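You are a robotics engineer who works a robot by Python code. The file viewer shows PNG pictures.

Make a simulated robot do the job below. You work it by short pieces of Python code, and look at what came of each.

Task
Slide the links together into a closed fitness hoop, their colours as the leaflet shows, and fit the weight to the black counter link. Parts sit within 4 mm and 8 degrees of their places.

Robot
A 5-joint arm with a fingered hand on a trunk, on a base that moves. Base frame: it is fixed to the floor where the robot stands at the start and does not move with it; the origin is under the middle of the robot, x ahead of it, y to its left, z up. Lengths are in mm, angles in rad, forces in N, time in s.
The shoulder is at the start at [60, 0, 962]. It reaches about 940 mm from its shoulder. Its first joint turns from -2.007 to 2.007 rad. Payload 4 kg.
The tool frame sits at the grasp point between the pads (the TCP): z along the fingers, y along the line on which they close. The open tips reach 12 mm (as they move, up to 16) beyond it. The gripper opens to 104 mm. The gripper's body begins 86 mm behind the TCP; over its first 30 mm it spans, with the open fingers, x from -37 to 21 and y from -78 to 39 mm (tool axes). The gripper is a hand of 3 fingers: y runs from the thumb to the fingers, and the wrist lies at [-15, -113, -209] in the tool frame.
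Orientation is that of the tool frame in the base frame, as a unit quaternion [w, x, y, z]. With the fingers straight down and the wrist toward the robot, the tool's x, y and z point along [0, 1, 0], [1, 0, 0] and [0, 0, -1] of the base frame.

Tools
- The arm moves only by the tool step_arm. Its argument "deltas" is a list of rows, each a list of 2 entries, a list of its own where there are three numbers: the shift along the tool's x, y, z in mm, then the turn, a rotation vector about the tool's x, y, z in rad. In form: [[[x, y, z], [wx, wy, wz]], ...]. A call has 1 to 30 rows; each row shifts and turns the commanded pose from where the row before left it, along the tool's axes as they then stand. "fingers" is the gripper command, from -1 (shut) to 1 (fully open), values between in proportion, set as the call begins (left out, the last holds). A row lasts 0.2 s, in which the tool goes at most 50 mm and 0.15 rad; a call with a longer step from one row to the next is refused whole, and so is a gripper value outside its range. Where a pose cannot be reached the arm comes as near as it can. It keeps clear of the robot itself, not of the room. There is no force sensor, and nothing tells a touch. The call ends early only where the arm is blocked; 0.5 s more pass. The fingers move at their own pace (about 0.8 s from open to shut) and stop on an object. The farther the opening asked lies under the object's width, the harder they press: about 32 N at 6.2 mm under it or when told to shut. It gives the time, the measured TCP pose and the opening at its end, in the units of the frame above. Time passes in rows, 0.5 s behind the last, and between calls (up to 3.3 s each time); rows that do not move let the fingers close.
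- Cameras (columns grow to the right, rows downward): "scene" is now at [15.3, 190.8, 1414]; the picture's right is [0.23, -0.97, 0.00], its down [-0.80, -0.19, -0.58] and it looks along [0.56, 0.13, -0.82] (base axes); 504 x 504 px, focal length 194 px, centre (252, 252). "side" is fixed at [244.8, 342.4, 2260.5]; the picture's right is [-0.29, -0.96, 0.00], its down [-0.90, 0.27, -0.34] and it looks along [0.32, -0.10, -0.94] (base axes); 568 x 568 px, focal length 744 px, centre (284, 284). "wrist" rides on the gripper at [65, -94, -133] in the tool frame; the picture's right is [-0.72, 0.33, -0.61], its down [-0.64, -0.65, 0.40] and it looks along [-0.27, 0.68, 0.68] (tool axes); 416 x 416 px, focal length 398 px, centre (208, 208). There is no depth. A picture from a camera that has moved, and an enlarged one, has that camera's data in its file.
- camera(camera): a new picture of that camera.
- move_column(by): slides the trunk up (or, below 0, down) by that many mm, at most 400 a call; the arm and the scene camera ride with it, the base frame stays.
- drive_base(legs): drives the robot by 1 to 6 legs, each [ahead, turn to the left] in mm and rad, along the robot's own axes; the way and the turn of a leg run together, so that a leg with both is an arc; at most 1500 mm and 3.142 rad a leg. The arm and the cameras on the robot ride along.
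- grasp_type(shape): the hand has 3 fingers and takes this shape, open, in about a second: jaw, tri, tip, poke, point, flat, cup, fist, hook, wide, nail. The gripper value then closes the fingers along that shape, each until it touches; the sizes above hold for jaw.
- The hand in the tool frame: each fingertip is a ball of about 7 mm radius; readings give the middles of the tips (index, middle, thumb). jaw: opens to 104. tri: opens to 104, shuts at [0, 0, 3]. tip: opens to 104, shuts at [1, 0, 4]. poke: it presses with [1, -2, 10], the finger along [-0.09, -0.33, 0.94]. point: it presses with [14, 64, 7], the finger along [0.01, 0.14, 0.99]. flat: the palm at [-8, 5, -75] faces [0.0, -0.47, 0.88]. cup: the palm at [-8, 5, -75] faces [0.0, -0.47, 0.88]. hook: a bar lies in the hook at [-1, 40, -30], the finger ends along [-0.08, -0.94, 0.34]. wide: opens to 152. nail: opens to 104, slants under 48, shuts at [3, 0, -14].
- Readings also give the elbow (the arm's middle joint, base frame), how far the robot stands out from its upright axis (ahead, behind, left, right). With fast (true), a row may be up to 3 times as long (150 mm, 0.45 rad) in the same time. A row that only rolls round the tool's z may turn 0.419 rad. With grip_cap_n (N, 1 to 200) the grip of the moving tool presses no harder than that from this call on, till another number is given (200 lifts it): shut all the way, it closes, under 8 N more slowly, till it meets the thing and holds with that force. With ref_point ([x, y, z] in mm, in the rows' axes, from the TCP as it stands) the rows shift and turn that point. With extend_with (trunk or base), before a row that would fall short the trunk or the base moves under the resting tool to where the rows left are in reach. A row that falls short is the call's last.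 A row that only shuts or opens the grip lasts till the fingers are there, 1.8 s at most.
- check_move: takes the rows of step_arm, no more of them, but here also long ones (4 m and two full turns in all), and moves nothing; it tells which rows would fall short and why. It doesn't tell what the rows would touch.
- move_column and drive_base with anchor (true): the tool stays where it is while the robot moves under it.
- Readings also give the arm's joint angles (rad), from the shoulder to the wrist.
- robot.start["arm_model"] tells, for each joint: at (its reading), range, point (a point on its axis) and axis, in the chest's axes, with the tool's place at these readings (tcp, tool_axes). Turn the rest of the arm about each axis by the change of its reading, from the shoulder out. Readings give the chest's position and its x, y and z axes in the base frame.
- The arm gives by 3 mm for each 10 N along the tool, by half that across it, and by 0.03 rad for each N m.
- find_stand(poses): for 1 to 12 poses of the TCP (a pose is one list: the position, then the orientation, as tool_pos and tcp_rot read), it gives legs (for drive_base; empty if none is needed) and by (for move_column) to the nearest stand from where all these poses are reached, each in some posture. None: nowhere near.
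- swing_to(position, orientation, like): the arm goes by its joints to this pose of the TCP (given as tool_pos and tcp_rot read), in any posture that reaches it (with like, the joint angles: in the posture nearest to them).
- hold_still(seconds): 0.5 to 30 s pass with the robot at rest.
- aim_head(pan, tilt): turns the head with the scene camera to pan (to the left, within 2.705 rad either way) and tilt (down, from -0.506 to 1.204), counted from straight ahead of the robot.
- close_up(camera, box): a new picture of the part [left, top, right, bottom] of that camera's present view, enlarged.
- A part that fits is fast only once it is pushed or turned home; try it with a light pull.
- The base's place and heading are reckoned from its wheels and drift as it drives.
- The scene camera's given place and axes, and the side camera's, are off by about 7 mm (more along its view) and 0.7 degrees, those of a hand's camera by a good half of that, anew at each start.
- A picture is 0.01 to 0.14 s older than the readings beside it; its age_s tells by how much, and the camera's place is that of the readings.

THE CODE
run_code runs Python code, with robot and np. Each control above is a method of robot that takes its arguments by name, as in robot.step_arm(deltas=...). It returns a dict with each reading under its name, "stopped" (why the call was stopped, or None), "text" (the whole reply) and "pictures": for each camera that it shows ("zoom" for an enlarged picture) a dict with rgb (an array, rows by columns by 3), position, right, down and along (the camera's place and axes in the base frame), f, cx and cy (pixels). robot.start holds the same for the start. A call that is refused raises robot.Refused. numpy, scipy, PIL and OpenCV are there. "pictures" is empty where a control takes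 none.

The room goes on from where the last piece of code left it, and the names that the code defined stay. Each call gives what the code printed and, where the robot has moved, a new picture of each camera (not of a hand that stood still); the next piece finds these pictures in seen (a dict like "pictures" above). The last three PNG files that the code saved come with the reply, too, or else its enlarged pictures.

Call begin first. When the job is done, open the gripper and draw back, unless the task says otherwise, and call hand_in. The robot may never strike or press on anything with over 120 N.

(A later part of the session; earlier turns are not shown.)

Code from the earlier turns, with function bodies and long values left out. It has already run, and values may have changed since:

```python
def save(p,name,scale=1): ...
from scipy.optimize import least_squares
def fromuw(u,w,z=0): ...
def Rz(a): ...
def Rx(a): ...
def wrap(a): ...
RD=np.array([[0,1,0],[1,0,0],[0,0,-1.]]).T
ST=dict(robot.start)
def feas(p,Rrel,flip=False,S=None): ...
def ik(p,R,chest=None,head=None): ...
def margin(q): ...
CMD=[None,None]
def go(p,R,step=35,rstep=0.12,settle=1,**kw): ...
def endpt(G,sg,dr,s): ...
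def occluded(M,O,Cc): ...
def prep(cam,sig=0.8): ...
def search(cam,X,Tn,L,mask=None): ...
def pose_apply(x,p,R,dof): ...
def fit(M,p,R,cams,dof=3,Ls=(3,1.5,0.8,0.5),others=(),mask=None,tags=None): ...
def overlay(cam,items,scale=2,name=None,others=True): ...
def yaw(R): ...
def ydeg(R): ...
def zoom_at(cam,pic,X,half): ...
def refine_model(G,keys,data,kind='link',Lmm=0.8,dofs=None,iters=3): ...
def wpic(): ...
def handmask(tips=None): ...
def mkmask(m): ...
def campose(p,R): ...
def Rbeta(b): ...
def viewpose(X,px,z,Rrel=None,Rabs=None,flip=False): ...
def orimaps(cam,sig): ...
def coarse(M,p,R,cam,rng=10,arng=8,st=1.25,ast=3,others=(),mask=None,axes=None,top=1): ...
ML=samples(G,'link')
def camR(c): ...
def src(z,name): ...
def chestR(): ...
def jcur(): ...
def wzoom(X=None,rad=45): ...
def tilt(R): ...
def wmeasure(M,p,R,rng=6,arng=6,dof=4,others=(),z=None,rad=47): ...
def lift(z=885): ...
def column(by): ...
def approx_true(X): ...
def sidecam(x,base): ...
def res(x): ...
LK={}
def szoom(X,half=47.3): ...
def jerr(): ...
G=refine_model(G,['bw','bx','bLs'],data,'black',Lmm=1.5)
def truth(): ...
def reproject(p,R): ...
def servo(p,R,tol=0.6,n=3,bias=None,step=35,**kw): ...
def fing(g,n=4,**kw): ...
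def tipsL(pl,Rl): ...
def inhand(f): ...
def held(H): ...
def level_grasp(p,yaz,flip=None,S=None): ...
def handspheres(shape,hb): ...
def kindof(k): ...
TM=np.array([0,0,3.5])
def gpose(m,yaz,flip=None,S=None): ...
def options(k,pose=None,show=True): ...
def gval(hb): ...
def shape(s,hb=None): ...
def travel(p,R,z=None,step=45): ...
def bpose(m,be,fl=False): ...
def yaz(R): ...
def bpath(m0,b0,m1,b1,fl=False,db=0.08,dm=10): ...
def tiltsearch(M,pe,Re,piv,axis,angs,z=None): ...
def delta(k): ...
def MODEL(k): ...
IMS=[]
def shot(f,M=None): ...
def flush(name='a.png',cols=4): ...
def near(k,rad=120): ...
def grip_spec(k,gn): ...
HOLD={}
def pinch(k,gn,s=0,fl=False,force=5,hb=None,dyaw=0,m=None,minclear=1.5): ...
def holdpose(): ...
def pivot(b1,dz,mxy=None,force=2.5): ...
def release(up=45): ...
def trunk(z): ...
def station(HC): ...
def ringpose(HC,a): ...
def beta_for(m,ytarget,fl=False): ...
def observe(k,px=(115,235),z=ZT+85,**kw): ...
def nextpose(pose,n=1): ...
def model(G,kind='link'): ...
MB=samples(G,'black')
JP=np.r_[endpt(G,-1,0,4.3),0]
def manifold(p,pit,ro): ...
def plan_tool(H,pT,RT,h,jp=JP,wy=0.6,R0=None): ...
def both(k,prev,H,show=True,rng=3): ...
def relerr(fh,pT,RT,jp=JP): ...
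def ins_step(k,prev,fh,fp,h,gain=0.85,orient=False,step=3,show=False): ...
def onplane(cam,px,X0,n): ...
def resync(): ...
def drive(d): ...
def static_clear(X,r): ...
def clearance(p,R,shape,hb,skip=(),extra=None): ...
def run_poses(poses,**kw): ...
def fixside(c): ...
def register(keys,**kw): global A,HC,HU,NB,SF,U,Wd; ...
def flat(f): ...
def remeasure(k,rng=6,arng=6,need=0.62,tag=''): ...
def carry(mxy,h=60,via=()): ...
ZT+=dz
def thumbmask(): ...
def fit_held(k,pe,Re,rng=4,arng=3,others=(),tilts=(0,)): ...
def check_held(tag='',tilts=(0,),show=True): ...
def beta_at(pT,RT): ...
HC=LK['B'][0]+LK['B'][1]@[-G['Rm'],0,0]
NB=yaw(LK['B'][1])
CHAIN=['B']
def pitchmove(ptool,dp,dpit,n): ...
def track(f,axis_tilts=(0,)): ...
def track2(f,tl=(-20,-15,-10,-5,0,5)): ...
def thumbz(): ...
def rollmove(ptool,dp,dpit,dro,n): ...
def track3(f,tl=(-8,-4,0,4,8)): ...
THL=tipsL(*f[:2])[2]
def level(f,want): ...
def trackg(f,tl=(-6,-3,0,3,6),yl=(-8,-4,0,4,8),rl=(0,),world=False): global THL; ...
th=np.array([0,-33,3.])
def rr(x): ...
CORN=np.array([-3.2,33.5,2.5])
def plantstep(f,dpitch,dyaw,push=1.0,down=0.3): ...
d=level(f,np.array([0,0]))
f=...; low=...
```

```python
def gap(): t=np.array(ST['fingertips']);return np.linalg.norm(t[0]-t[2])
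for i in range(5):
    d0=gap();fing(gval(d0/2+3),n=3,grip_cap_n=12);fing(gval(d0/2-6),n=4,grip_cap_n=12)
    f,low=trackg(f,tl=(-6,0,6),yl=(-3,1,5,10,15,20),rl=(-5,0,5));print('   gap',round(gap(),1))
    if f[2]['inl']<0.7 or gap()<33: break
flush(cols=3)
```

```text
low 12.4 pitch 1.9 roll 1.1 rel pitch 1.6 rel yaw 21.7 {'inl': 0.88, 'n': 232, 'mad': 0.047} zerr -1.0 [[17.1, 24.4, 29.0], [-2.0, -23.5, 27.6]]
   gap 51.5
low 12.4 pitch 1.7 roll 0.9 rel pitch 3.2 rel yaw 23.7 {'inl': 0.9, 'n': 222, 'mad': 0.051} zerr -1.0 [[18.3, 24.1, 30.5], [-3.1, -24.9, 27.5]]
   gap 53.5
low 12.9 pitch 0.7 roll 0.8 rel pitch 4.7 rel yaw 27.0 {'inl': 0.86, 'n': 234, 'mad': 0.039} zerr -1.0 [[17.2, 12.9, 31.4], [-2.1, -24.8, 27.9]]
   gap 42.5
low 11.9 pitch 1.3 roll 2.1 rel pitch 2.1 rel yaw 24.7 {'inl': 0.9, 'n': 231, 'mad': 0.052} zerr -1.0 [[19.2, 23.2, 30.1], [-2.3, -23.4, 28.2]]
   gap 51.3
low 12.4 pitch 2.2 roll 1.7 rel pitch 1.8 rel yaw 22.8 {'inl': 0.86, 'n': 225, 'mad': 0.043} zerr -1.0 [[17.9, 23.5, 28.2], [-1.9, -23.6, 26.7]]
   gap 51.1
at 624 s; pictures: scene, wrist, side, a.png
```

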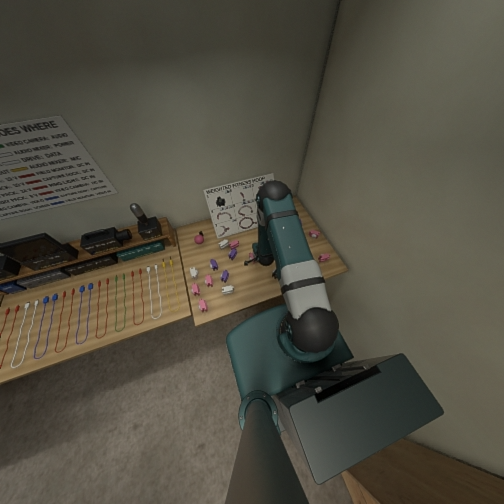

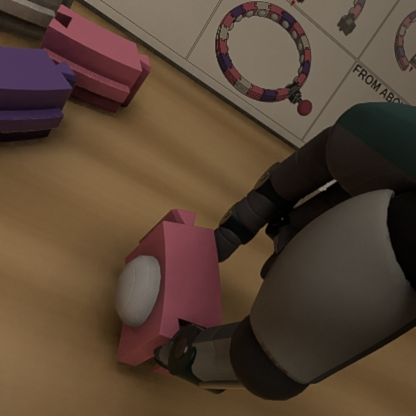

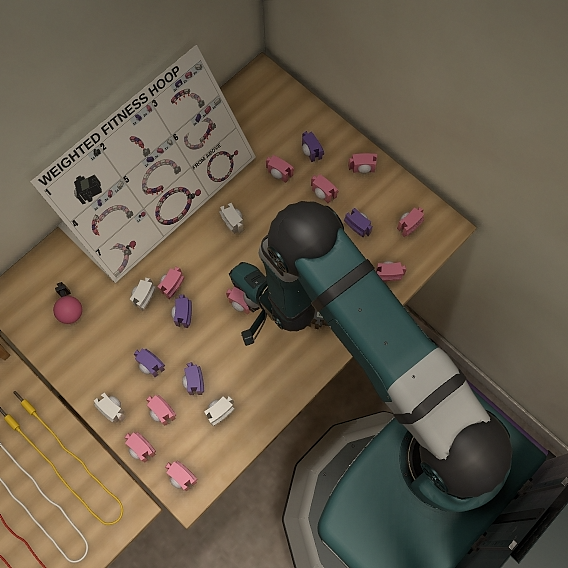

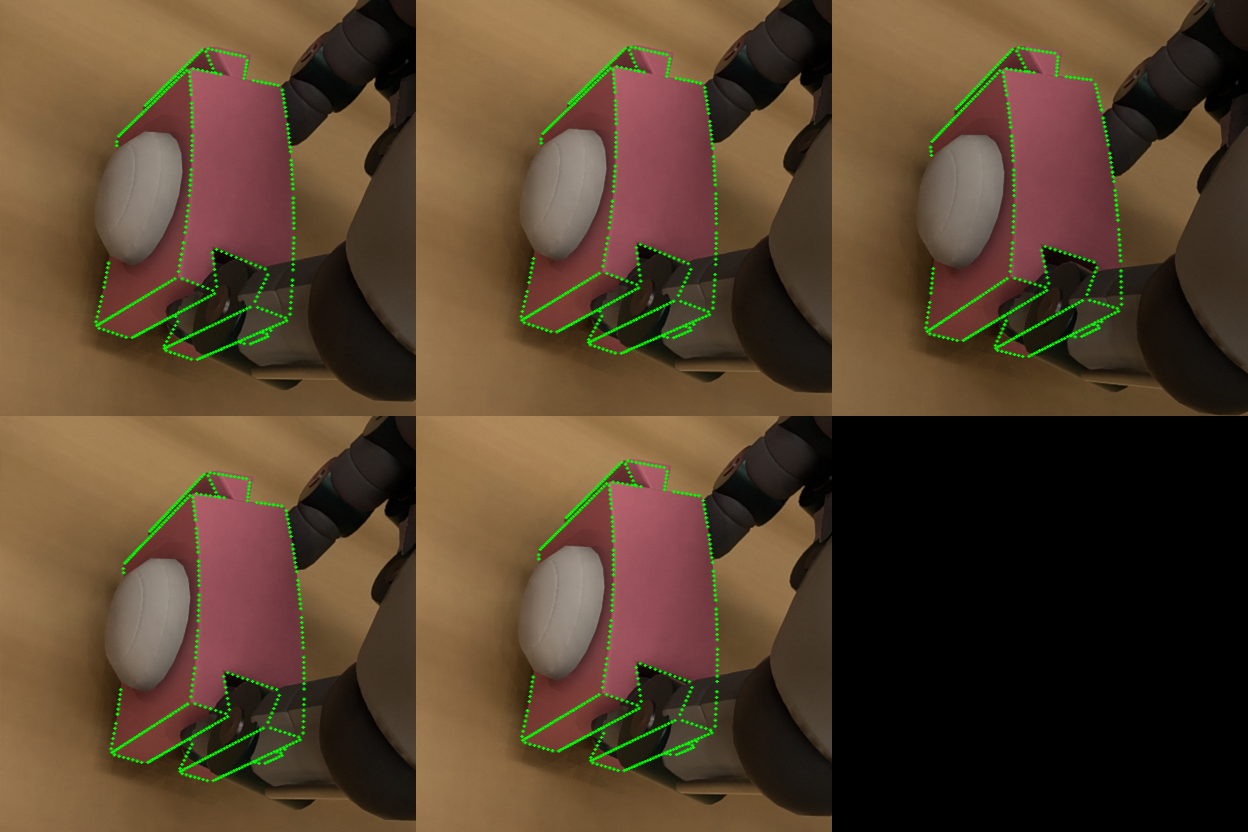

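```python
d=level(f,np.array([0,0]));rollmove(th,np.array([0,0,-(low-2.5)]),d[0],d[1],5);f,low=trackg(f)
for F in (16,24,200):
    fing(gval(30),n=3,grip_cap_n=F);fing(gval(16),n=6,grip_cap_n=F)
    f,low=trackg(f,tl=(-6,0,6),yl=(-3,1,5,10,15,20,25),rl=(-5,0,5));print('   gap',round(gap(),1),ST['fingertips'])
    if f[2]['inl']<0.7 or gap()<36: break
z=wzoom(f[0]+f[1]@[0,-24,33],22);IMS.append(z['rgb'])
flush(cols=3)
```

```text
turn [2.48  1.639]
low 2.9 pitch 0.1 roll -0.1 rel pitch 1.7 rel yaw 22.8 {'inl': 0.92, 'n': 225, 'mad': 0.043} zerr -0.7 [[17.9, 23.5, 28.2], [-1.9, -23.6, 26.8]]
low 2.2 pitch -0.8 roll -0.2 rel pitch 2.7 rel yaw 22.4 {'inl': 0.92, 'n': 234, 'mad': 0.052} zerr -0.7 [[18.1, 23.7, 30.0], [-1.9, -24.7, 27.6]]
   gap 52.3 [[0.0, 24.1, 4.0], [-9.0, -3.3, -58.7], [-0.7, -28.2, 2.7]]
low 2.6 pitch -0.3 roll -1.9 rel pitch 6.6 rel yaw 34.1 {'inl': 0.9, 'n': 221, 'mad': 0.047} zerr -0.7 [[18.1, 6.1, 31.5], [-2.8, -24.8, 27.2]]
   gap 37.5 [[1.0, 15.3, 1.8], [-9.2, -2.4, -58.4], [3.2, -22.1, 3.4]]
low 2.7 pitch 1.6 roll -4.4 rel pitch 5.2 rel yaw 41.8 {'inl': 0.93, 'n': 235, 'mad': 0.038} zerr -0.7 [[17.5, -3.9, 31.3], [-1.7, -25.4, 28.6]]
   gap 28.9 [[1.2, 10.8, 1.6], [-7.5, -2.3, -58.5], [3.6, -18.0, 2.0]]
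at 637 s; pictures: scene, wrist, side, a.png
```

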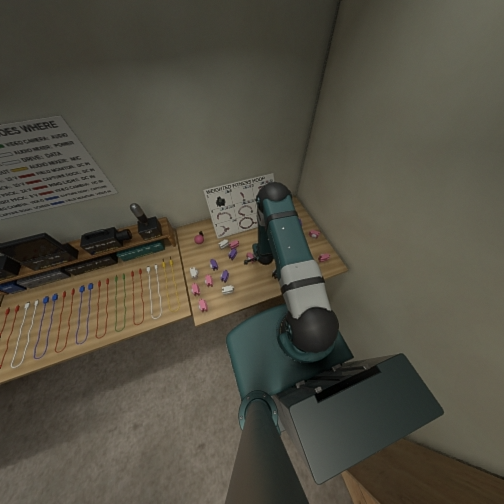

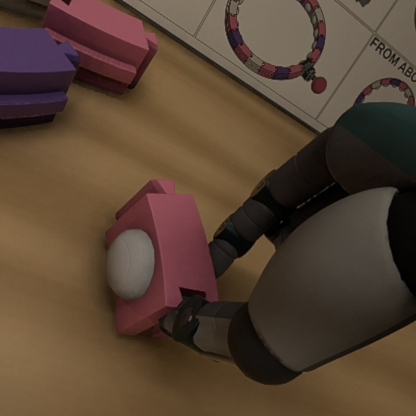

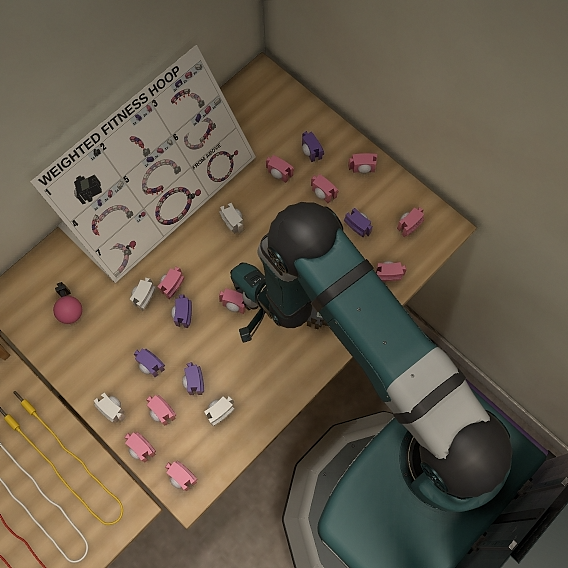

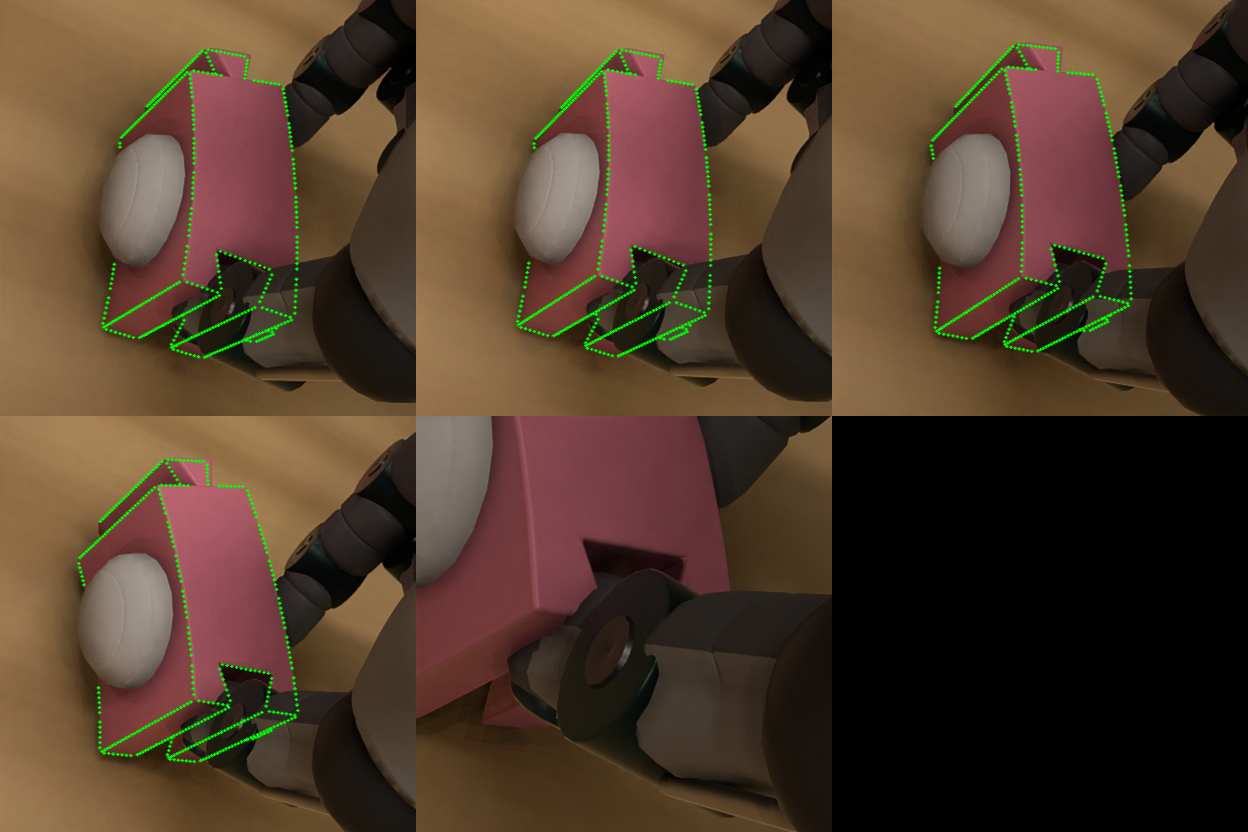

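```python
for hb in (13,10,7):
    fing(gval(hb),n=6,grip_cap_n=200)
    f,low=trackg(f,tl=(-6,0,6),yl=(-3,2,7,12,18,24,30),rl=(-5,0,5));print('   gap',round(gap(),1),ST['fingertips'])
    if f[2]['inl']<0.7 or THL[1]<-29: break
flush(cols=3)
```

```text
low 2.7 pitch 1.5 roll -4.1 rel pitch 5.1 rel yaw 41.5 {'inl': 0.93, 'n': 233, 'mad': 0.038} zerr -0.7 [[17.1, -4.0, 31.3], [-2.0, -25.5, 28.7]]
   gap 28.9 [[1.2, 10.8, 1.6], [-7.5, -2.3, -58.5], [3.6, -18.0, 2.0]]
low 2.7 pitch 1.5 roll -4.1 rel pitch 5.1 rel yaw 41.5 {'inl': 0.93, 'n': 233, 'mad': 0.041} zerr -0.7 [[17.1, -3.9, 31.2], [-2.0, -25.5, 28.7]]
   gap 28.9 [[1.2, 10.8, 1.6], [-7.5, -2.3, -58.5], [3.6, -18.0, 2.0]]
low 2.7 pitch 1.5 roll -4.1 rel pitch 5.1 rel yaw 41.5 {'inl': 0.93, 'n': 233, 'mad': 0.039} zerr -0.7 [[17.1, -4.0, 31.2], [-2.0, -25.5, 28.7]]
   gap 28.9 [[1.2, 10.8, 1.6], [-7.5, -2.3, -58.5], [3.6, -18.0, 2.0]]
at 641 s; pictures: scene, wrist, side, a.png
```

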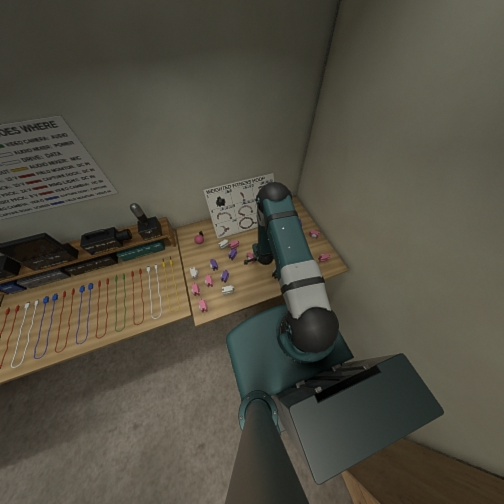

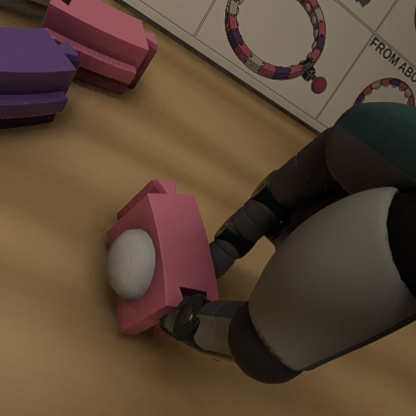

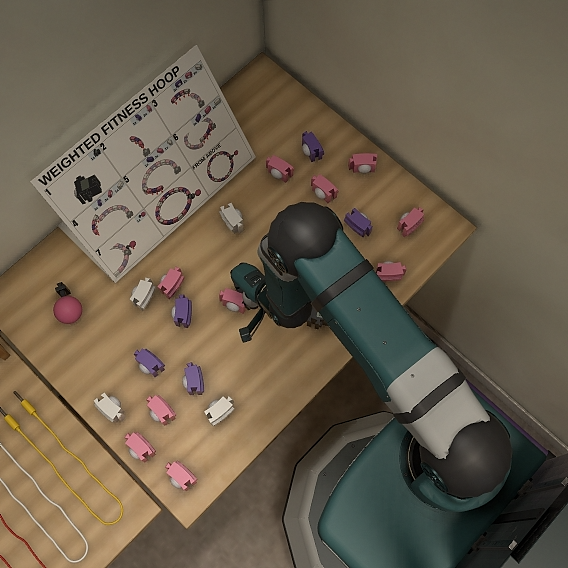

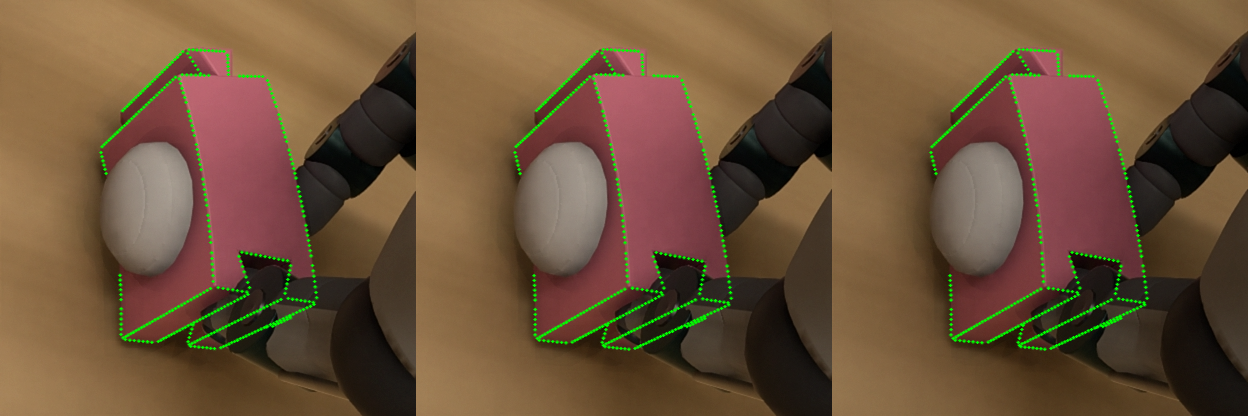

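```python
for hb in (17,21):
    fing(gval(hb),n=6,grip_cap_n=200)
    f,low=trackg(f,tl=(-6,0,6),yl=(-15,-10,-5,0,5),rl=(-5,0,5));print('   gap',round(gap(),1),ST['fingertips'])
flush(cols=3)
```

```text
low 2.5 pitch 1.3 roll -4.9 rel pitch 4.6 rel yaw 41.7 {'inl': 0.93, 'n': 235, 'mad': 0.038} zerr -0.7 [[17.5, -3.7, 31.1], [-2.1, -25.7, 28.7]]
   gap 29.5 [[1.2, 11.4, 2.2], [-7.5, -2.3, -58.5], [3.6, -18.0, 2.0]]
low 2.7 pitch 3.4 roll -3.7 rel pitch 0.1 rel yaw 39.3 {'inl': 0.93, 'n': 230, 'mad': 0.038} zerr -0.7 [[19.9, 1.9, 28.8], [-2.2, -25.1, 28.8]]
   gap 34.9 [[0.4, 16.9, 3.3], [-9.5, -3.7, -52.1], [2.0, -17.9, 1.7]]
at 644 s; pictures: scene, wrist, side, a.png
```

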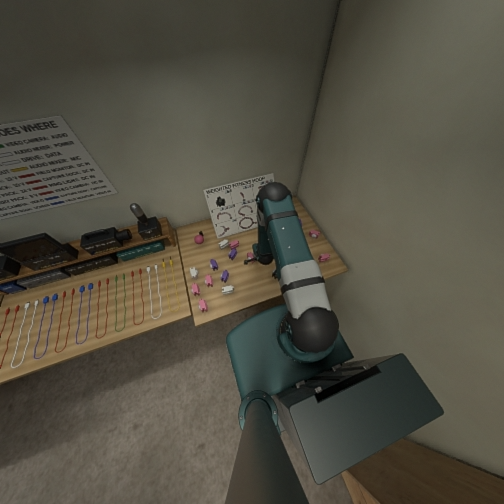

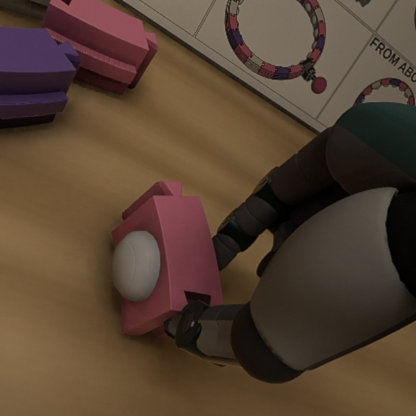

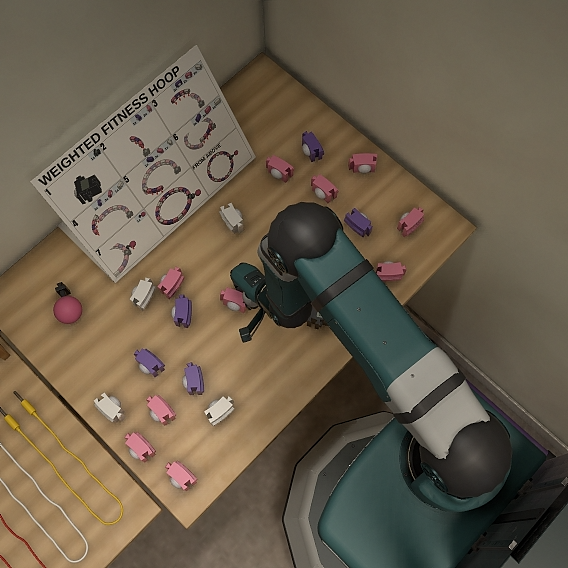

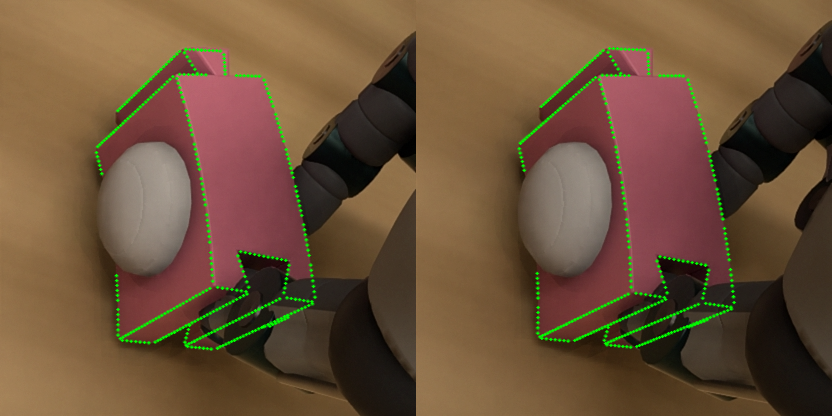

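```python
fing(gval(22.5),n=6);f,low=trackg(f,tl=(-3,0,3),yl=(-6,-3,0,3))
def prystep(f,dg,dz=0):
    global th
    th=np.array(ST['fingertips'][2]);pj,Rj=f[3]['tool'];Hr=Rj.T@f[1];dR=Rj@CMD[1].T;q=ik(*CMD);x0=np.array([q[1]+q[3]+q[5],q[6]])
    def rr(x): R=dR@manifold(CMD[0],*x)@Hr;return [R[2,0],R[2,1]+np.sin(np.radians(dg))]
    s=least_squares(rr,x0);d=s.x-x0;rollmove(th,np.array([0,0,dz]),d[0],d[1],6)
    pj,Rj=jcur();Rl=Rj@Hr;Rl=Rz(yaw(Rl))
    f,low=trackg((f[0],Rl,f[2],f[3]),tl=(-8,-4,0,3),yl=(-8,-4,0,4,8),rl=(-5,0,5),world=True)
    t=np.array(ST['fingertips']);print('    turn',np.degrees(d).round(1),'rear',round((f[0]+f[1]@[0,-25,0])[2]-ZT,1),clearance(pj,Rj,'tip',(t[0,1]-t[2,1])/2,skip=('P7',)));return f,low
for i in range(3):
    rear=(f[0]+f[1]@[0,-25,0])[2]-ZT
    f,low=prystep(f,8,-np.clip(rear-2.2,0,3))
    if f[2]['inl']<0.7: break
flush()
```

```text
low 0.2 pitch -2.0 roll 1.9 rel pitch 3.4 rel yaw 30.4 {'inl': 0.96, 'n': 226, 'mad': 0.068} zerr -0.7 [[20.9, 14.1, 30.8], [-1.9, -24.8, 28.1]]
low 0.5 pitch -2.5 roll -4.0 rel pitch -0.6 rel yaw 31.9 {'inl': 0.92, 'n': 229, 'mad': 0.041} zerr 0.5 [[18.9, 7.3, 27.7], [-1.2, -25.1, 28.0]]
    turn [ 6.3 -1. ] rear 3.5 (20.9, 'table')
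low 0.1 pitch -0.5 roll -1.7 rel pitch -5.6 rel yaw 33.4 {'inl': 0.94, 'n': 234, 'mad': 0.038} zerr -0.9 [[22.7, 8.3, 24.0], [-1.0, -27.5, 28.2]]
    turn [  2.7 -11.5] rear 0.9 (16.2, 'table')
low 0.4 pitch -0.4 roll 0.3 rel pitch -12.1 rel yaw 35.8 {'inl': 0.95, 'n': 252, 'mad': 0.044} zerr -0.0 [[25.1, 0.8, 19.8], [-0.2, -34.1, 29.1]]
    turn [  4.3 -13. ] rear 0.8 (13.2, 'table')
at 651 s; pictures: scene, wrist, side, a.png
```

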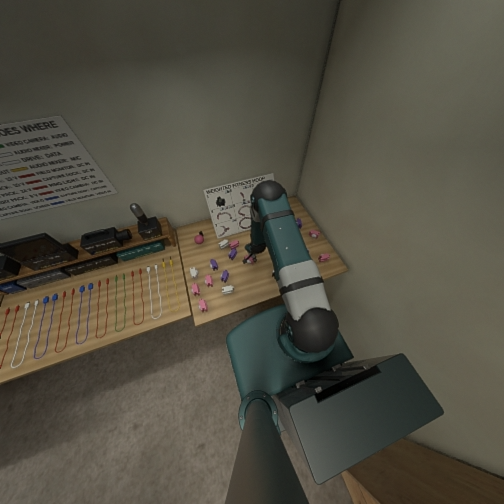

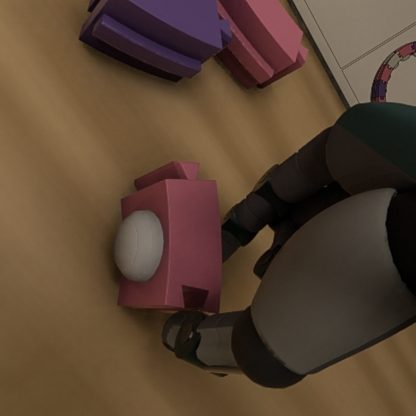

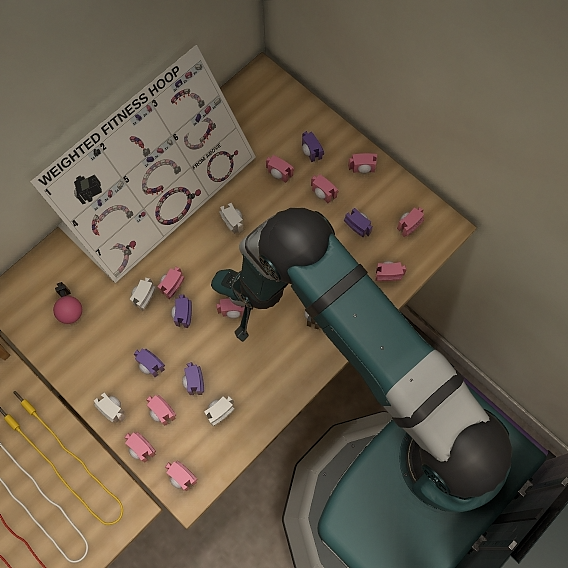

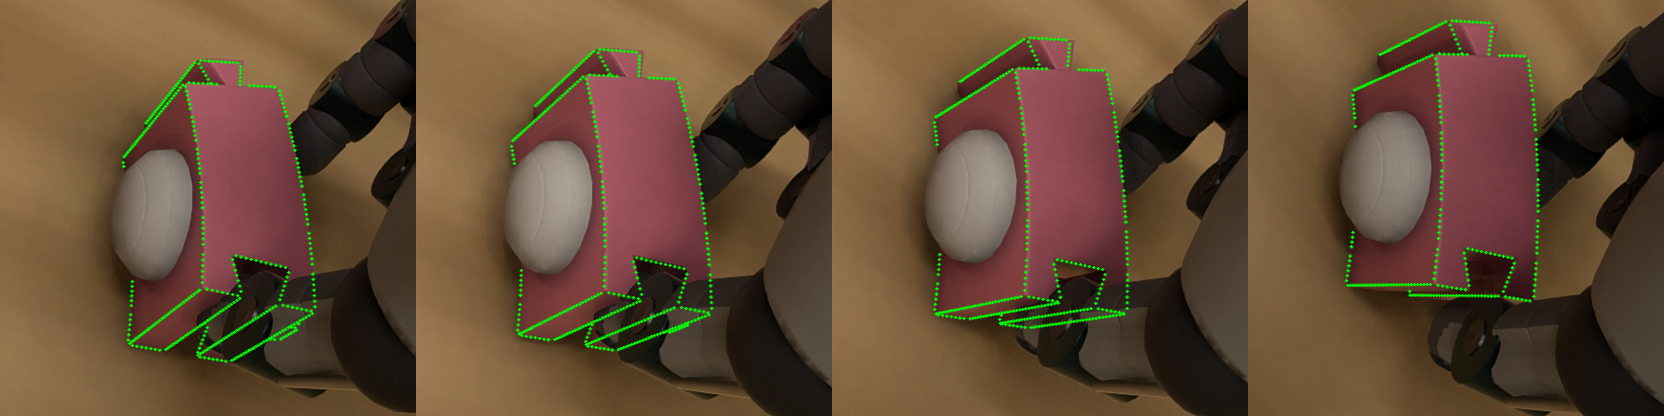

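```python
LK['P7']=flat(f);fing(gval(27),n=5);go(CMD[0]+[0,0,12],CMD[1],step=4);go(CMD[0]+[0,0,60],CMD[1],step=15)
p=fromuw(400,230,ZT+100);go(p,feas(p,RD));resync();observe('P7',rng=8)
def grip_spec(k,gn):
    if gn=='end': return np.array([-3.3,4.0,28]),np.pi/2,42.5,(51.5,60)
    if gn=='endO': return np.array([1.2,3.5,31.5]),np.pi/2+np.radians(8.3),42.5,(53.5,62)
    if gn=='endI': return np.array([-7.6,4.9,31.5]),np.pi/2-np.radians(6.5),42,(51,60)
    if k=='B': return np.array([7.5,0,21]),np.pi,44,(52,63)
    return np.array([-2.2,0,21]),np.pi,33.5,(34,43)
CL=[('side',0),('end',0),('side',1),('end',1)]
def beta_of(pose,gn,s,dyaw=0):
    m,a,_,_=grip_spec('P',gn);g=gpose(pose[0]+pose[1]@m,yaw(pose[1])+a+s*np.pi+dyaw,False);return 9 if g is None else g[2]
def pinch(k,gn,s=0,fl=False,force=5,hb=None,dyaw=0,m=None,minclear=1.5):
    m0,a,hb0,wr=grip_spec(k,gn);hb=hb or hb0;m=m0 if m is None else np.array(m,float);a=a+s*np.pi+dyaw
    if gn=='end': force=min(force,2.5)
    def plan():
        pl,Rl=LK[k];return gpose(pl+Rl@m,yaw(Rl)+a,fl)
    p,R,be,_=plan();c=min(clearance(p+[0,0,dz],R,'tip',hb,skip=(k,)) for dz in (0,10,25,45))
    assert c[0]>=minclear and margin(ik(p,R))>0.03,(c,ik(p,R))
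    lift(ZT+75);shape('tip',hb);travel(p,R,z=ZT+85)
    # look from a place where the thumb hides little of the link
    pl,Rl=LK[k];pv,Rv=viewpose(pl+[0,0,19],(135,255),ZT+72,Rbeta(be))
    if np.linalg.norm(pv[:2]-p[:2])>70 or margin(ik(pv,Rv))<0.03 or clearance(pv,Rv,'tip',hb)[0]<8: pv,Rv=np.r_[p[:2],ZT+62],R
    go(pv,Rv,step=25);remeasure(k,tag='pinch '+gn);p,R,be,_=plan()
    b=servo(np.r_[p[:2],ZT+62],R,step=25,tol=1.2,n=1);b=servo(p,R,bias=b,step=12)
    fing(-1,n=8,grip_cap_n=force);pl,Rl=LK[k];tp=tipsL(pl,Rl);wd=np.linalg.norm(tp[0]-tp[2])-14.5
    print('  held',k,gn,s,'beta',round(np.degrees(be)),'width',round(wd,1),ST['grip_width'],'clear',c)
    pj,Rj=jcur();sh=(tp[0]+tp[2])/2-m;ax=Rl.T@Rj[:,1];pl=pl+Rl@(ax*(sh@ax))*[1,1,0]
    HOLD.update(k=k,gn=gn,s=s,be=be,fl=fl,b=b,hb=hb,m=m,rel=(Rz(-yaz(Rj))@(pl-(pj+Rj@TM)*[1,1,0]),wrap(yaw(Rl)-yaz(Rj))),z=m[2])
    assert wr[0]<(wd+ST['grip_width'])/2<wr[1],'bad width'
def pivot(b1,dz,mxy=None,force=2.5):
    if force and HOLD['gn']!='end': fing(-1,n=2,grip_cap_n=force)
    mc=CMD[0]+CMD[1]@TM;m2=mc+[0,0,-dz]
    if mxy is not None: m2[:2]=mxy[:2]+HOLD['b'][:2]
    ps=bpath(mc+[0,0,-0.8],HOLD['be'],m2+[0,0,-0.8],b1,HOLD['fl'],db=0.07,dm=8)
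    c=min(clearance(p,R,'tip',30,skip=(HOLD['k'],)) for p,R in ps);assert c[0]>1.5,c
    run_poses([(CMD[0]+[0,0,-0.8],CMD[1])]+ps+ps[-1:])
    HOLD['be']=b1;HOLD['z']-=dz;LK[HOLD['k']]=holdpose()
def turn_to(b1,mxy=None):
    """turn the held link on the table in steps of lean, sliding down so that it stays flat"""
    b0=HOLD['be'];n=max(1,int(np.ceil(abs(b1-b0)/0.55)))
    tot=min(abs(b1-b0)*(12 if HOLD['gn']!='side' else 3.5),max(0,HOLD['z']-(14 if HOLD['gn']!='side' else 17)-0.8*n))
    for i in range(n):
        pivot(b0+(b1-b0)*(i+1)/n,tot/n,mxy);f=check_held('turn',show=i==n-1)
        if abs(tilt(f[1])).max()>=4: raise RuntimeError('link leans')
    return f
print(delta('P7'),[round(np.degrees(beta_of(LK['P7'],*c))) for c in CL],[round(np.degrees(beta_of(nextpose(LK['B']),g,0))) for g in('end','endO','endI')])
pinch('P7','end');f=check_held();b1,m=beta_at(*nextpose(LK['B']));print(np.degrees(b1));f=turn_to(b1,HC);print(tipsL(*f[:2]));flush()
```

```text
observe P7 moved [-0.6 -0.1] 0.3 z -0.1 {'inl': 0.94, 'n': 377, 'mad': 0.057, 's': 0.79}
137.30979475784522 [516, -46, 37, 516] [10, 3, 15]
  pinch end P7 moved [-0.  -0.8] 0.1 z -0.7 {'inl': 0.87, 'n': 399, 'mad': 0.09, 's': 0.83}
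  held P7 end 0 beta -47 width 54.9 56.3 clear (20.1, 'table')
   in hand [-0.7 -0.8  0.7] -0.6 tilt [-0.2 -0.2] {'inl': 0.95, 'n': 255, 'mad': 0.065} 56.3
9.251770389845888
  turn in hand [-0.1 -0.2  0.8] 1.3 tilt [-0.4  0.1] {'inl': 0.89, 'n': 211, 'mad': 0.065} 56.2
  turn in hand [ 1.9 -3.3  1. ] 0.9 tilt [-1.3 -0.1] {'inl': 0.83, 'n': 154, 'mad': 0.053} 50.8
[[ -3.971  40.049  11.812]
 [ 13.369   1.341  65.486]
 [ -4.833 -25.848  10.874]]
at 673 s; pictures: scene, wrist, side, a.png
```

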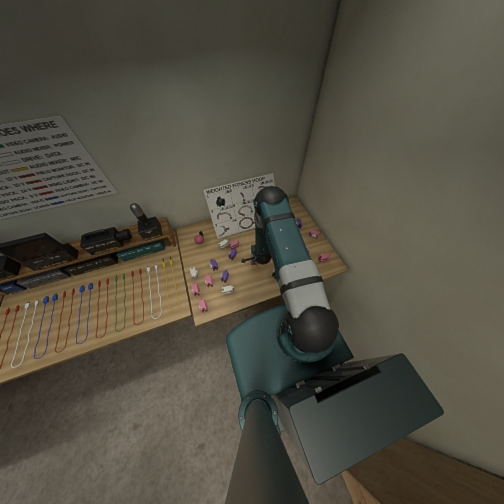

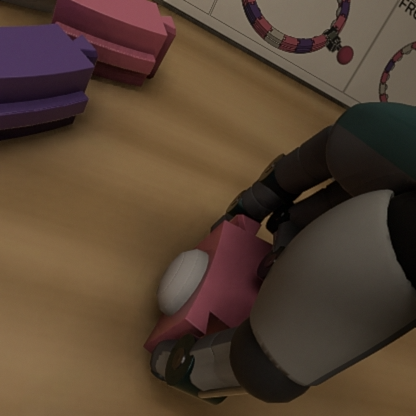

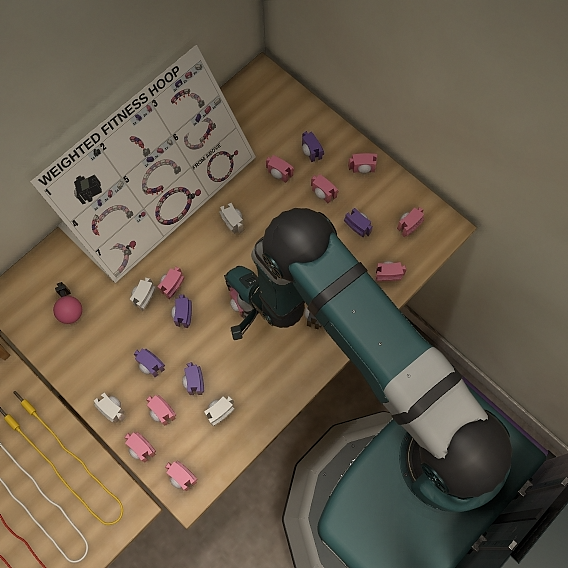

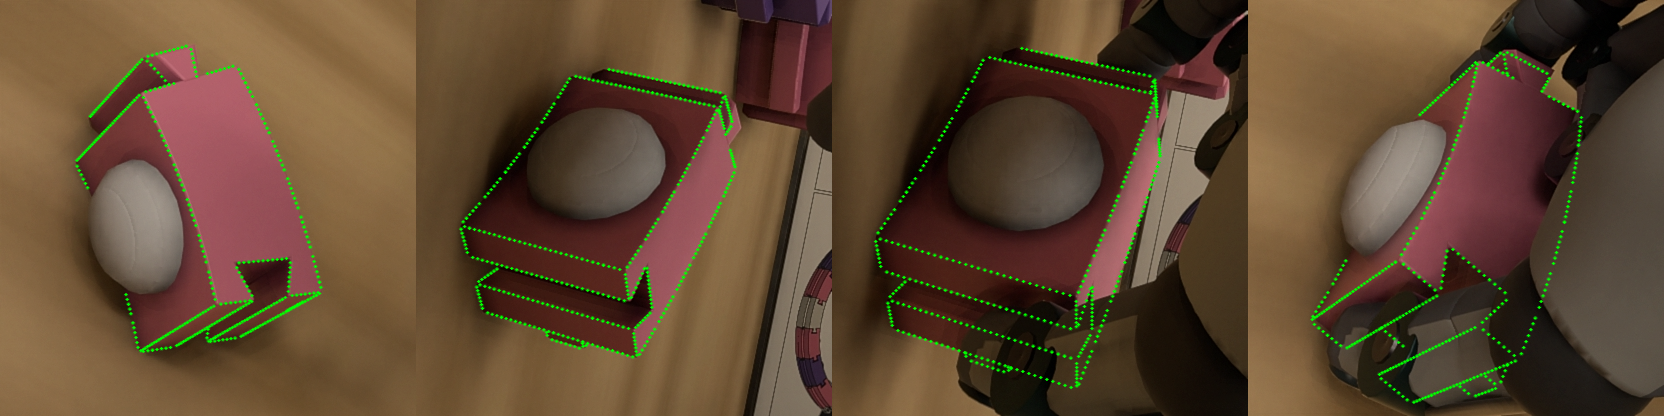

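```python
THL=tipsL(*f[:2])[2];pl,Rl=f[:2]
for hb in (37,42):
    fing(gval(hb),n=5);f=fit_held('P7',pl,Rl,rng=8,arng=6);shot(f);print(Rl.T@(f[0]-pl),tilt(f[1]),f[2],tipsL(*f[:2])[[0,2]].round(1).tolist())
flush()
```

```text
[ 0.467  2.14  -1.555] [-0.374  0.095] {'inl': 0.89, 'n': 178, 'mad': 0.077} [[-6.3, 42.4, 13.2], [-5.4, -33.2, 13.7]]
[ 0.413  1.641 -1.064] [-0.644  0.023] {'inl': 0.84, 'n': 200, 'mad': 0.065} [[-5.8, 46.6, 12.9], [-5.3, -38.1, 13.0]]
at 677 s; pictures: scene, wrist, side, a.png
```

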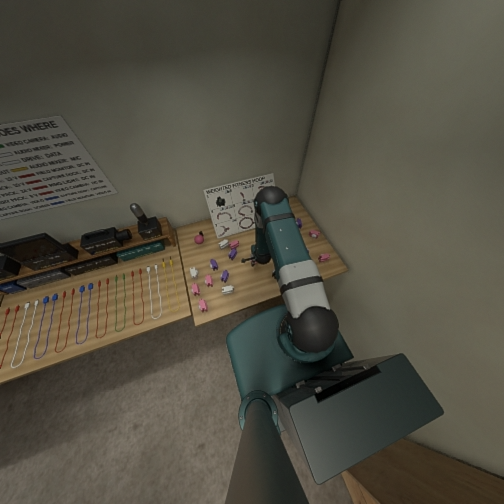

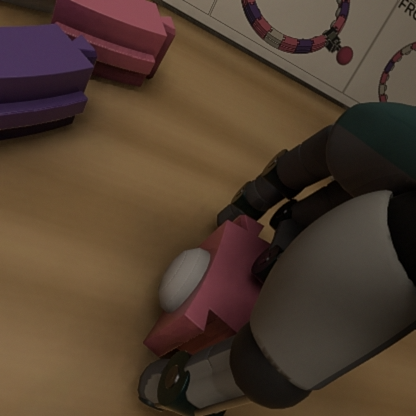

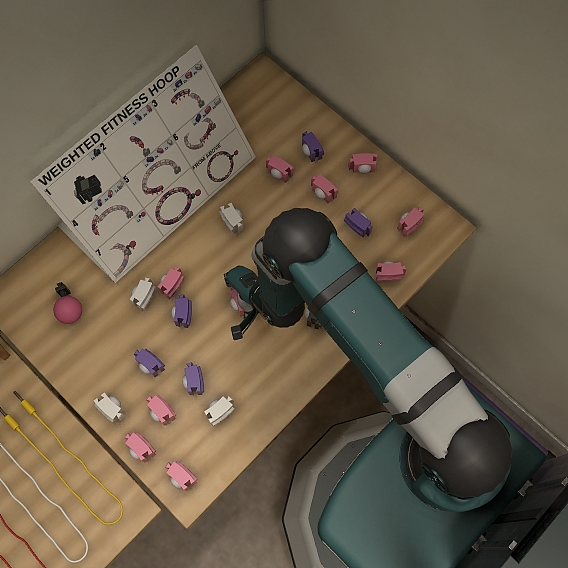

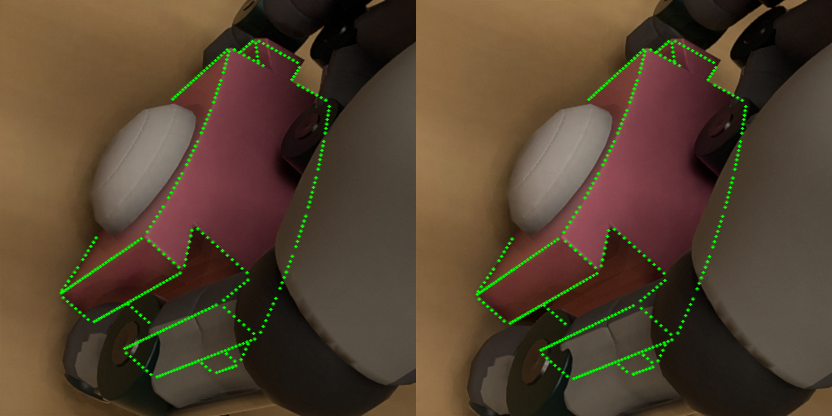

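```python
LK['P7']=flat(f);go(CMD[0]+[0,0,55],CMD[1],step=15)
TP=np.r_[endpt(G,1,0,4.3),0]
def next_target(prev,idx,pose=None):
    """joint on the last link's tail; heading steered towards the ideal ring"""
    pp,Rp=LK[prev] if pose is None else pose;J=pp+Rp@TP;pi_,Ri=ringpose(HC,NB+idx*np.radians(18));Jn=pi_+Ri@TP
    y_aim=np.arctan2(*(Jn-J)[[1,0]])-np.arctan2(*(TP-JP)[[1,0]]);y=yaw(Ri)+0.5*wrap(y_aim-yaw(Ri))
    y0=yaw(Rp)+np.radians(18);y=y0+np.clip(wrap(y-y0),-np.radians(1.8),np.radians(1.8));RT=Rz(y)
    return J-RT@JP,RT
def final_grasp(k,gn,s,idx,force=7):
    pinch(k,gn,s,force=force);f=check_held('final')
    for i in range(2):
        b1,m=beta_at(*next_target(CHAIN[-1],idx))
        if abs(b1-HOLD['be'])<np.radians(1.3): break
        pivot(b1,0,force=None);f=check_held('trim')
    print('   tips',tipsL(*f[:2])[[0,2]].round(1).tolist());return f
def look_prev(k,f,idx):
    prev=CHAIN[-1];H=inhand(f);h=HOLD['z']+52
    go(CMD[0]+[0,0,10],CMD[1],step=5,settle=0);go(CMD[0]+[0,0,44],CMD[1],step=15,settle=0);LK.pop(k)
    pv,Rv=viewpose(LK[prev][0]+[0,0,19],(100,165),ZT+h+3.5,Rbeta(HOLD['be']));assert clearance(pv,Rv,'tip',35)[0]>5,clearance(pv,Rv,'tip',35)
    go(pv,Rv,step=30)
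    fh=fit_held(k,*held(H));H=inhand(fh);pp,Rp=LK[prev]
    oth=[(MODEL(j),*LK[j]) for j in CHAIN[-2:-1]]+[(MODEL(k),*fh[:2])]
    fp=wmeasure(MODEL(prev),pp,Rp,dof=4,others=oth,rad=52);IMS.append(overlay(fp[3],[(MODEL(prev),*fp[:2]),(MODEL(k),*fh[:2])],1))
    print('  prev',(Rp.T@(fp[0]-pp)).round(1),round(np.degrees(wrap(yaw(fp[1])-yaw(Rp))),1),fp[2],'held',tilt(fh[1]).round(1),fh[2])
    assert fp[2]['inl']>0.7 and fh[2]['inl']>0.7
    LK[prev]=(fp[0],Rz(yaw(fp[1])));return H
def hover(k,H,idx,h=42.5):
    pT,RT=next_target(CHAIN[-1],idx);p,R,oe=plan_tool(H,pT,RT,52,wy=0.35);go(p,R,step=25,settle=0)
    p,R,oe=plan_tool(H,pT,RT,h,wy=0.35);b=servo(p,R,step=10,tol=0.7,n=2)
    fh=fit_held(k,*held(H),others=[(MODEL(CHAIN[-1]),*LK[CHAIN[-1]])]);shot(fh);e,er=relerr(fh,pT,RT);print('  hover err',e.round(2),er.round(1),'planned',oe.round(1),fh[2]);return fh,pT,RT
k='P7';idx=1
f=final_grasp(k,'endO',0,idx);H=look_prev(k,f,idx);fh,pT,RT=hover(k,H,idx)
zs=szoom(pT+[0,0,40]);save(zs,'b.png',1.5);overlay(zs,[(ML,*fh[:2]),(MB,*LK['B'])],2,'b.png');flush()
```

```text
pinch endO P7 moved [0.1 1.2] -0.0 z 0.4 {'inl': 0.96, 'n': 374, 'mad': 0.069, 's': 0.91}
  held P7 endO 0 beta 3 width 56.8 56.3 clear (24.2, 'table')
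  final in hand [ 1.1  1.7 -0.2] 0.4 tilt [ 0.4 -0.8] {'inl': 0.95, 'n': 246, 'mad': 0.056} 56.3
   tips [[-2.9, 37.6, 30.5], [5.9, -33.2, 30.8]]
  prev [-1.2 -1.  -1.3] 0.0 {'inl': 0.77, 'n': 468, 'mad': 0.082, 's': 0.89} held [ 0.6 -0.9] {'inl': 0.97, 'n': 244, 'mad': 0.049}
  hover err [ 0.69 -0.91 42.41] [-0.2 -0.2  1. ] planned [-0.   0.1  0.5] {'inl': 0.96, 'n': 239, 'mad': 0.059}
at 695 s; pictures: scene, wrist, side, b.png, a.png
```

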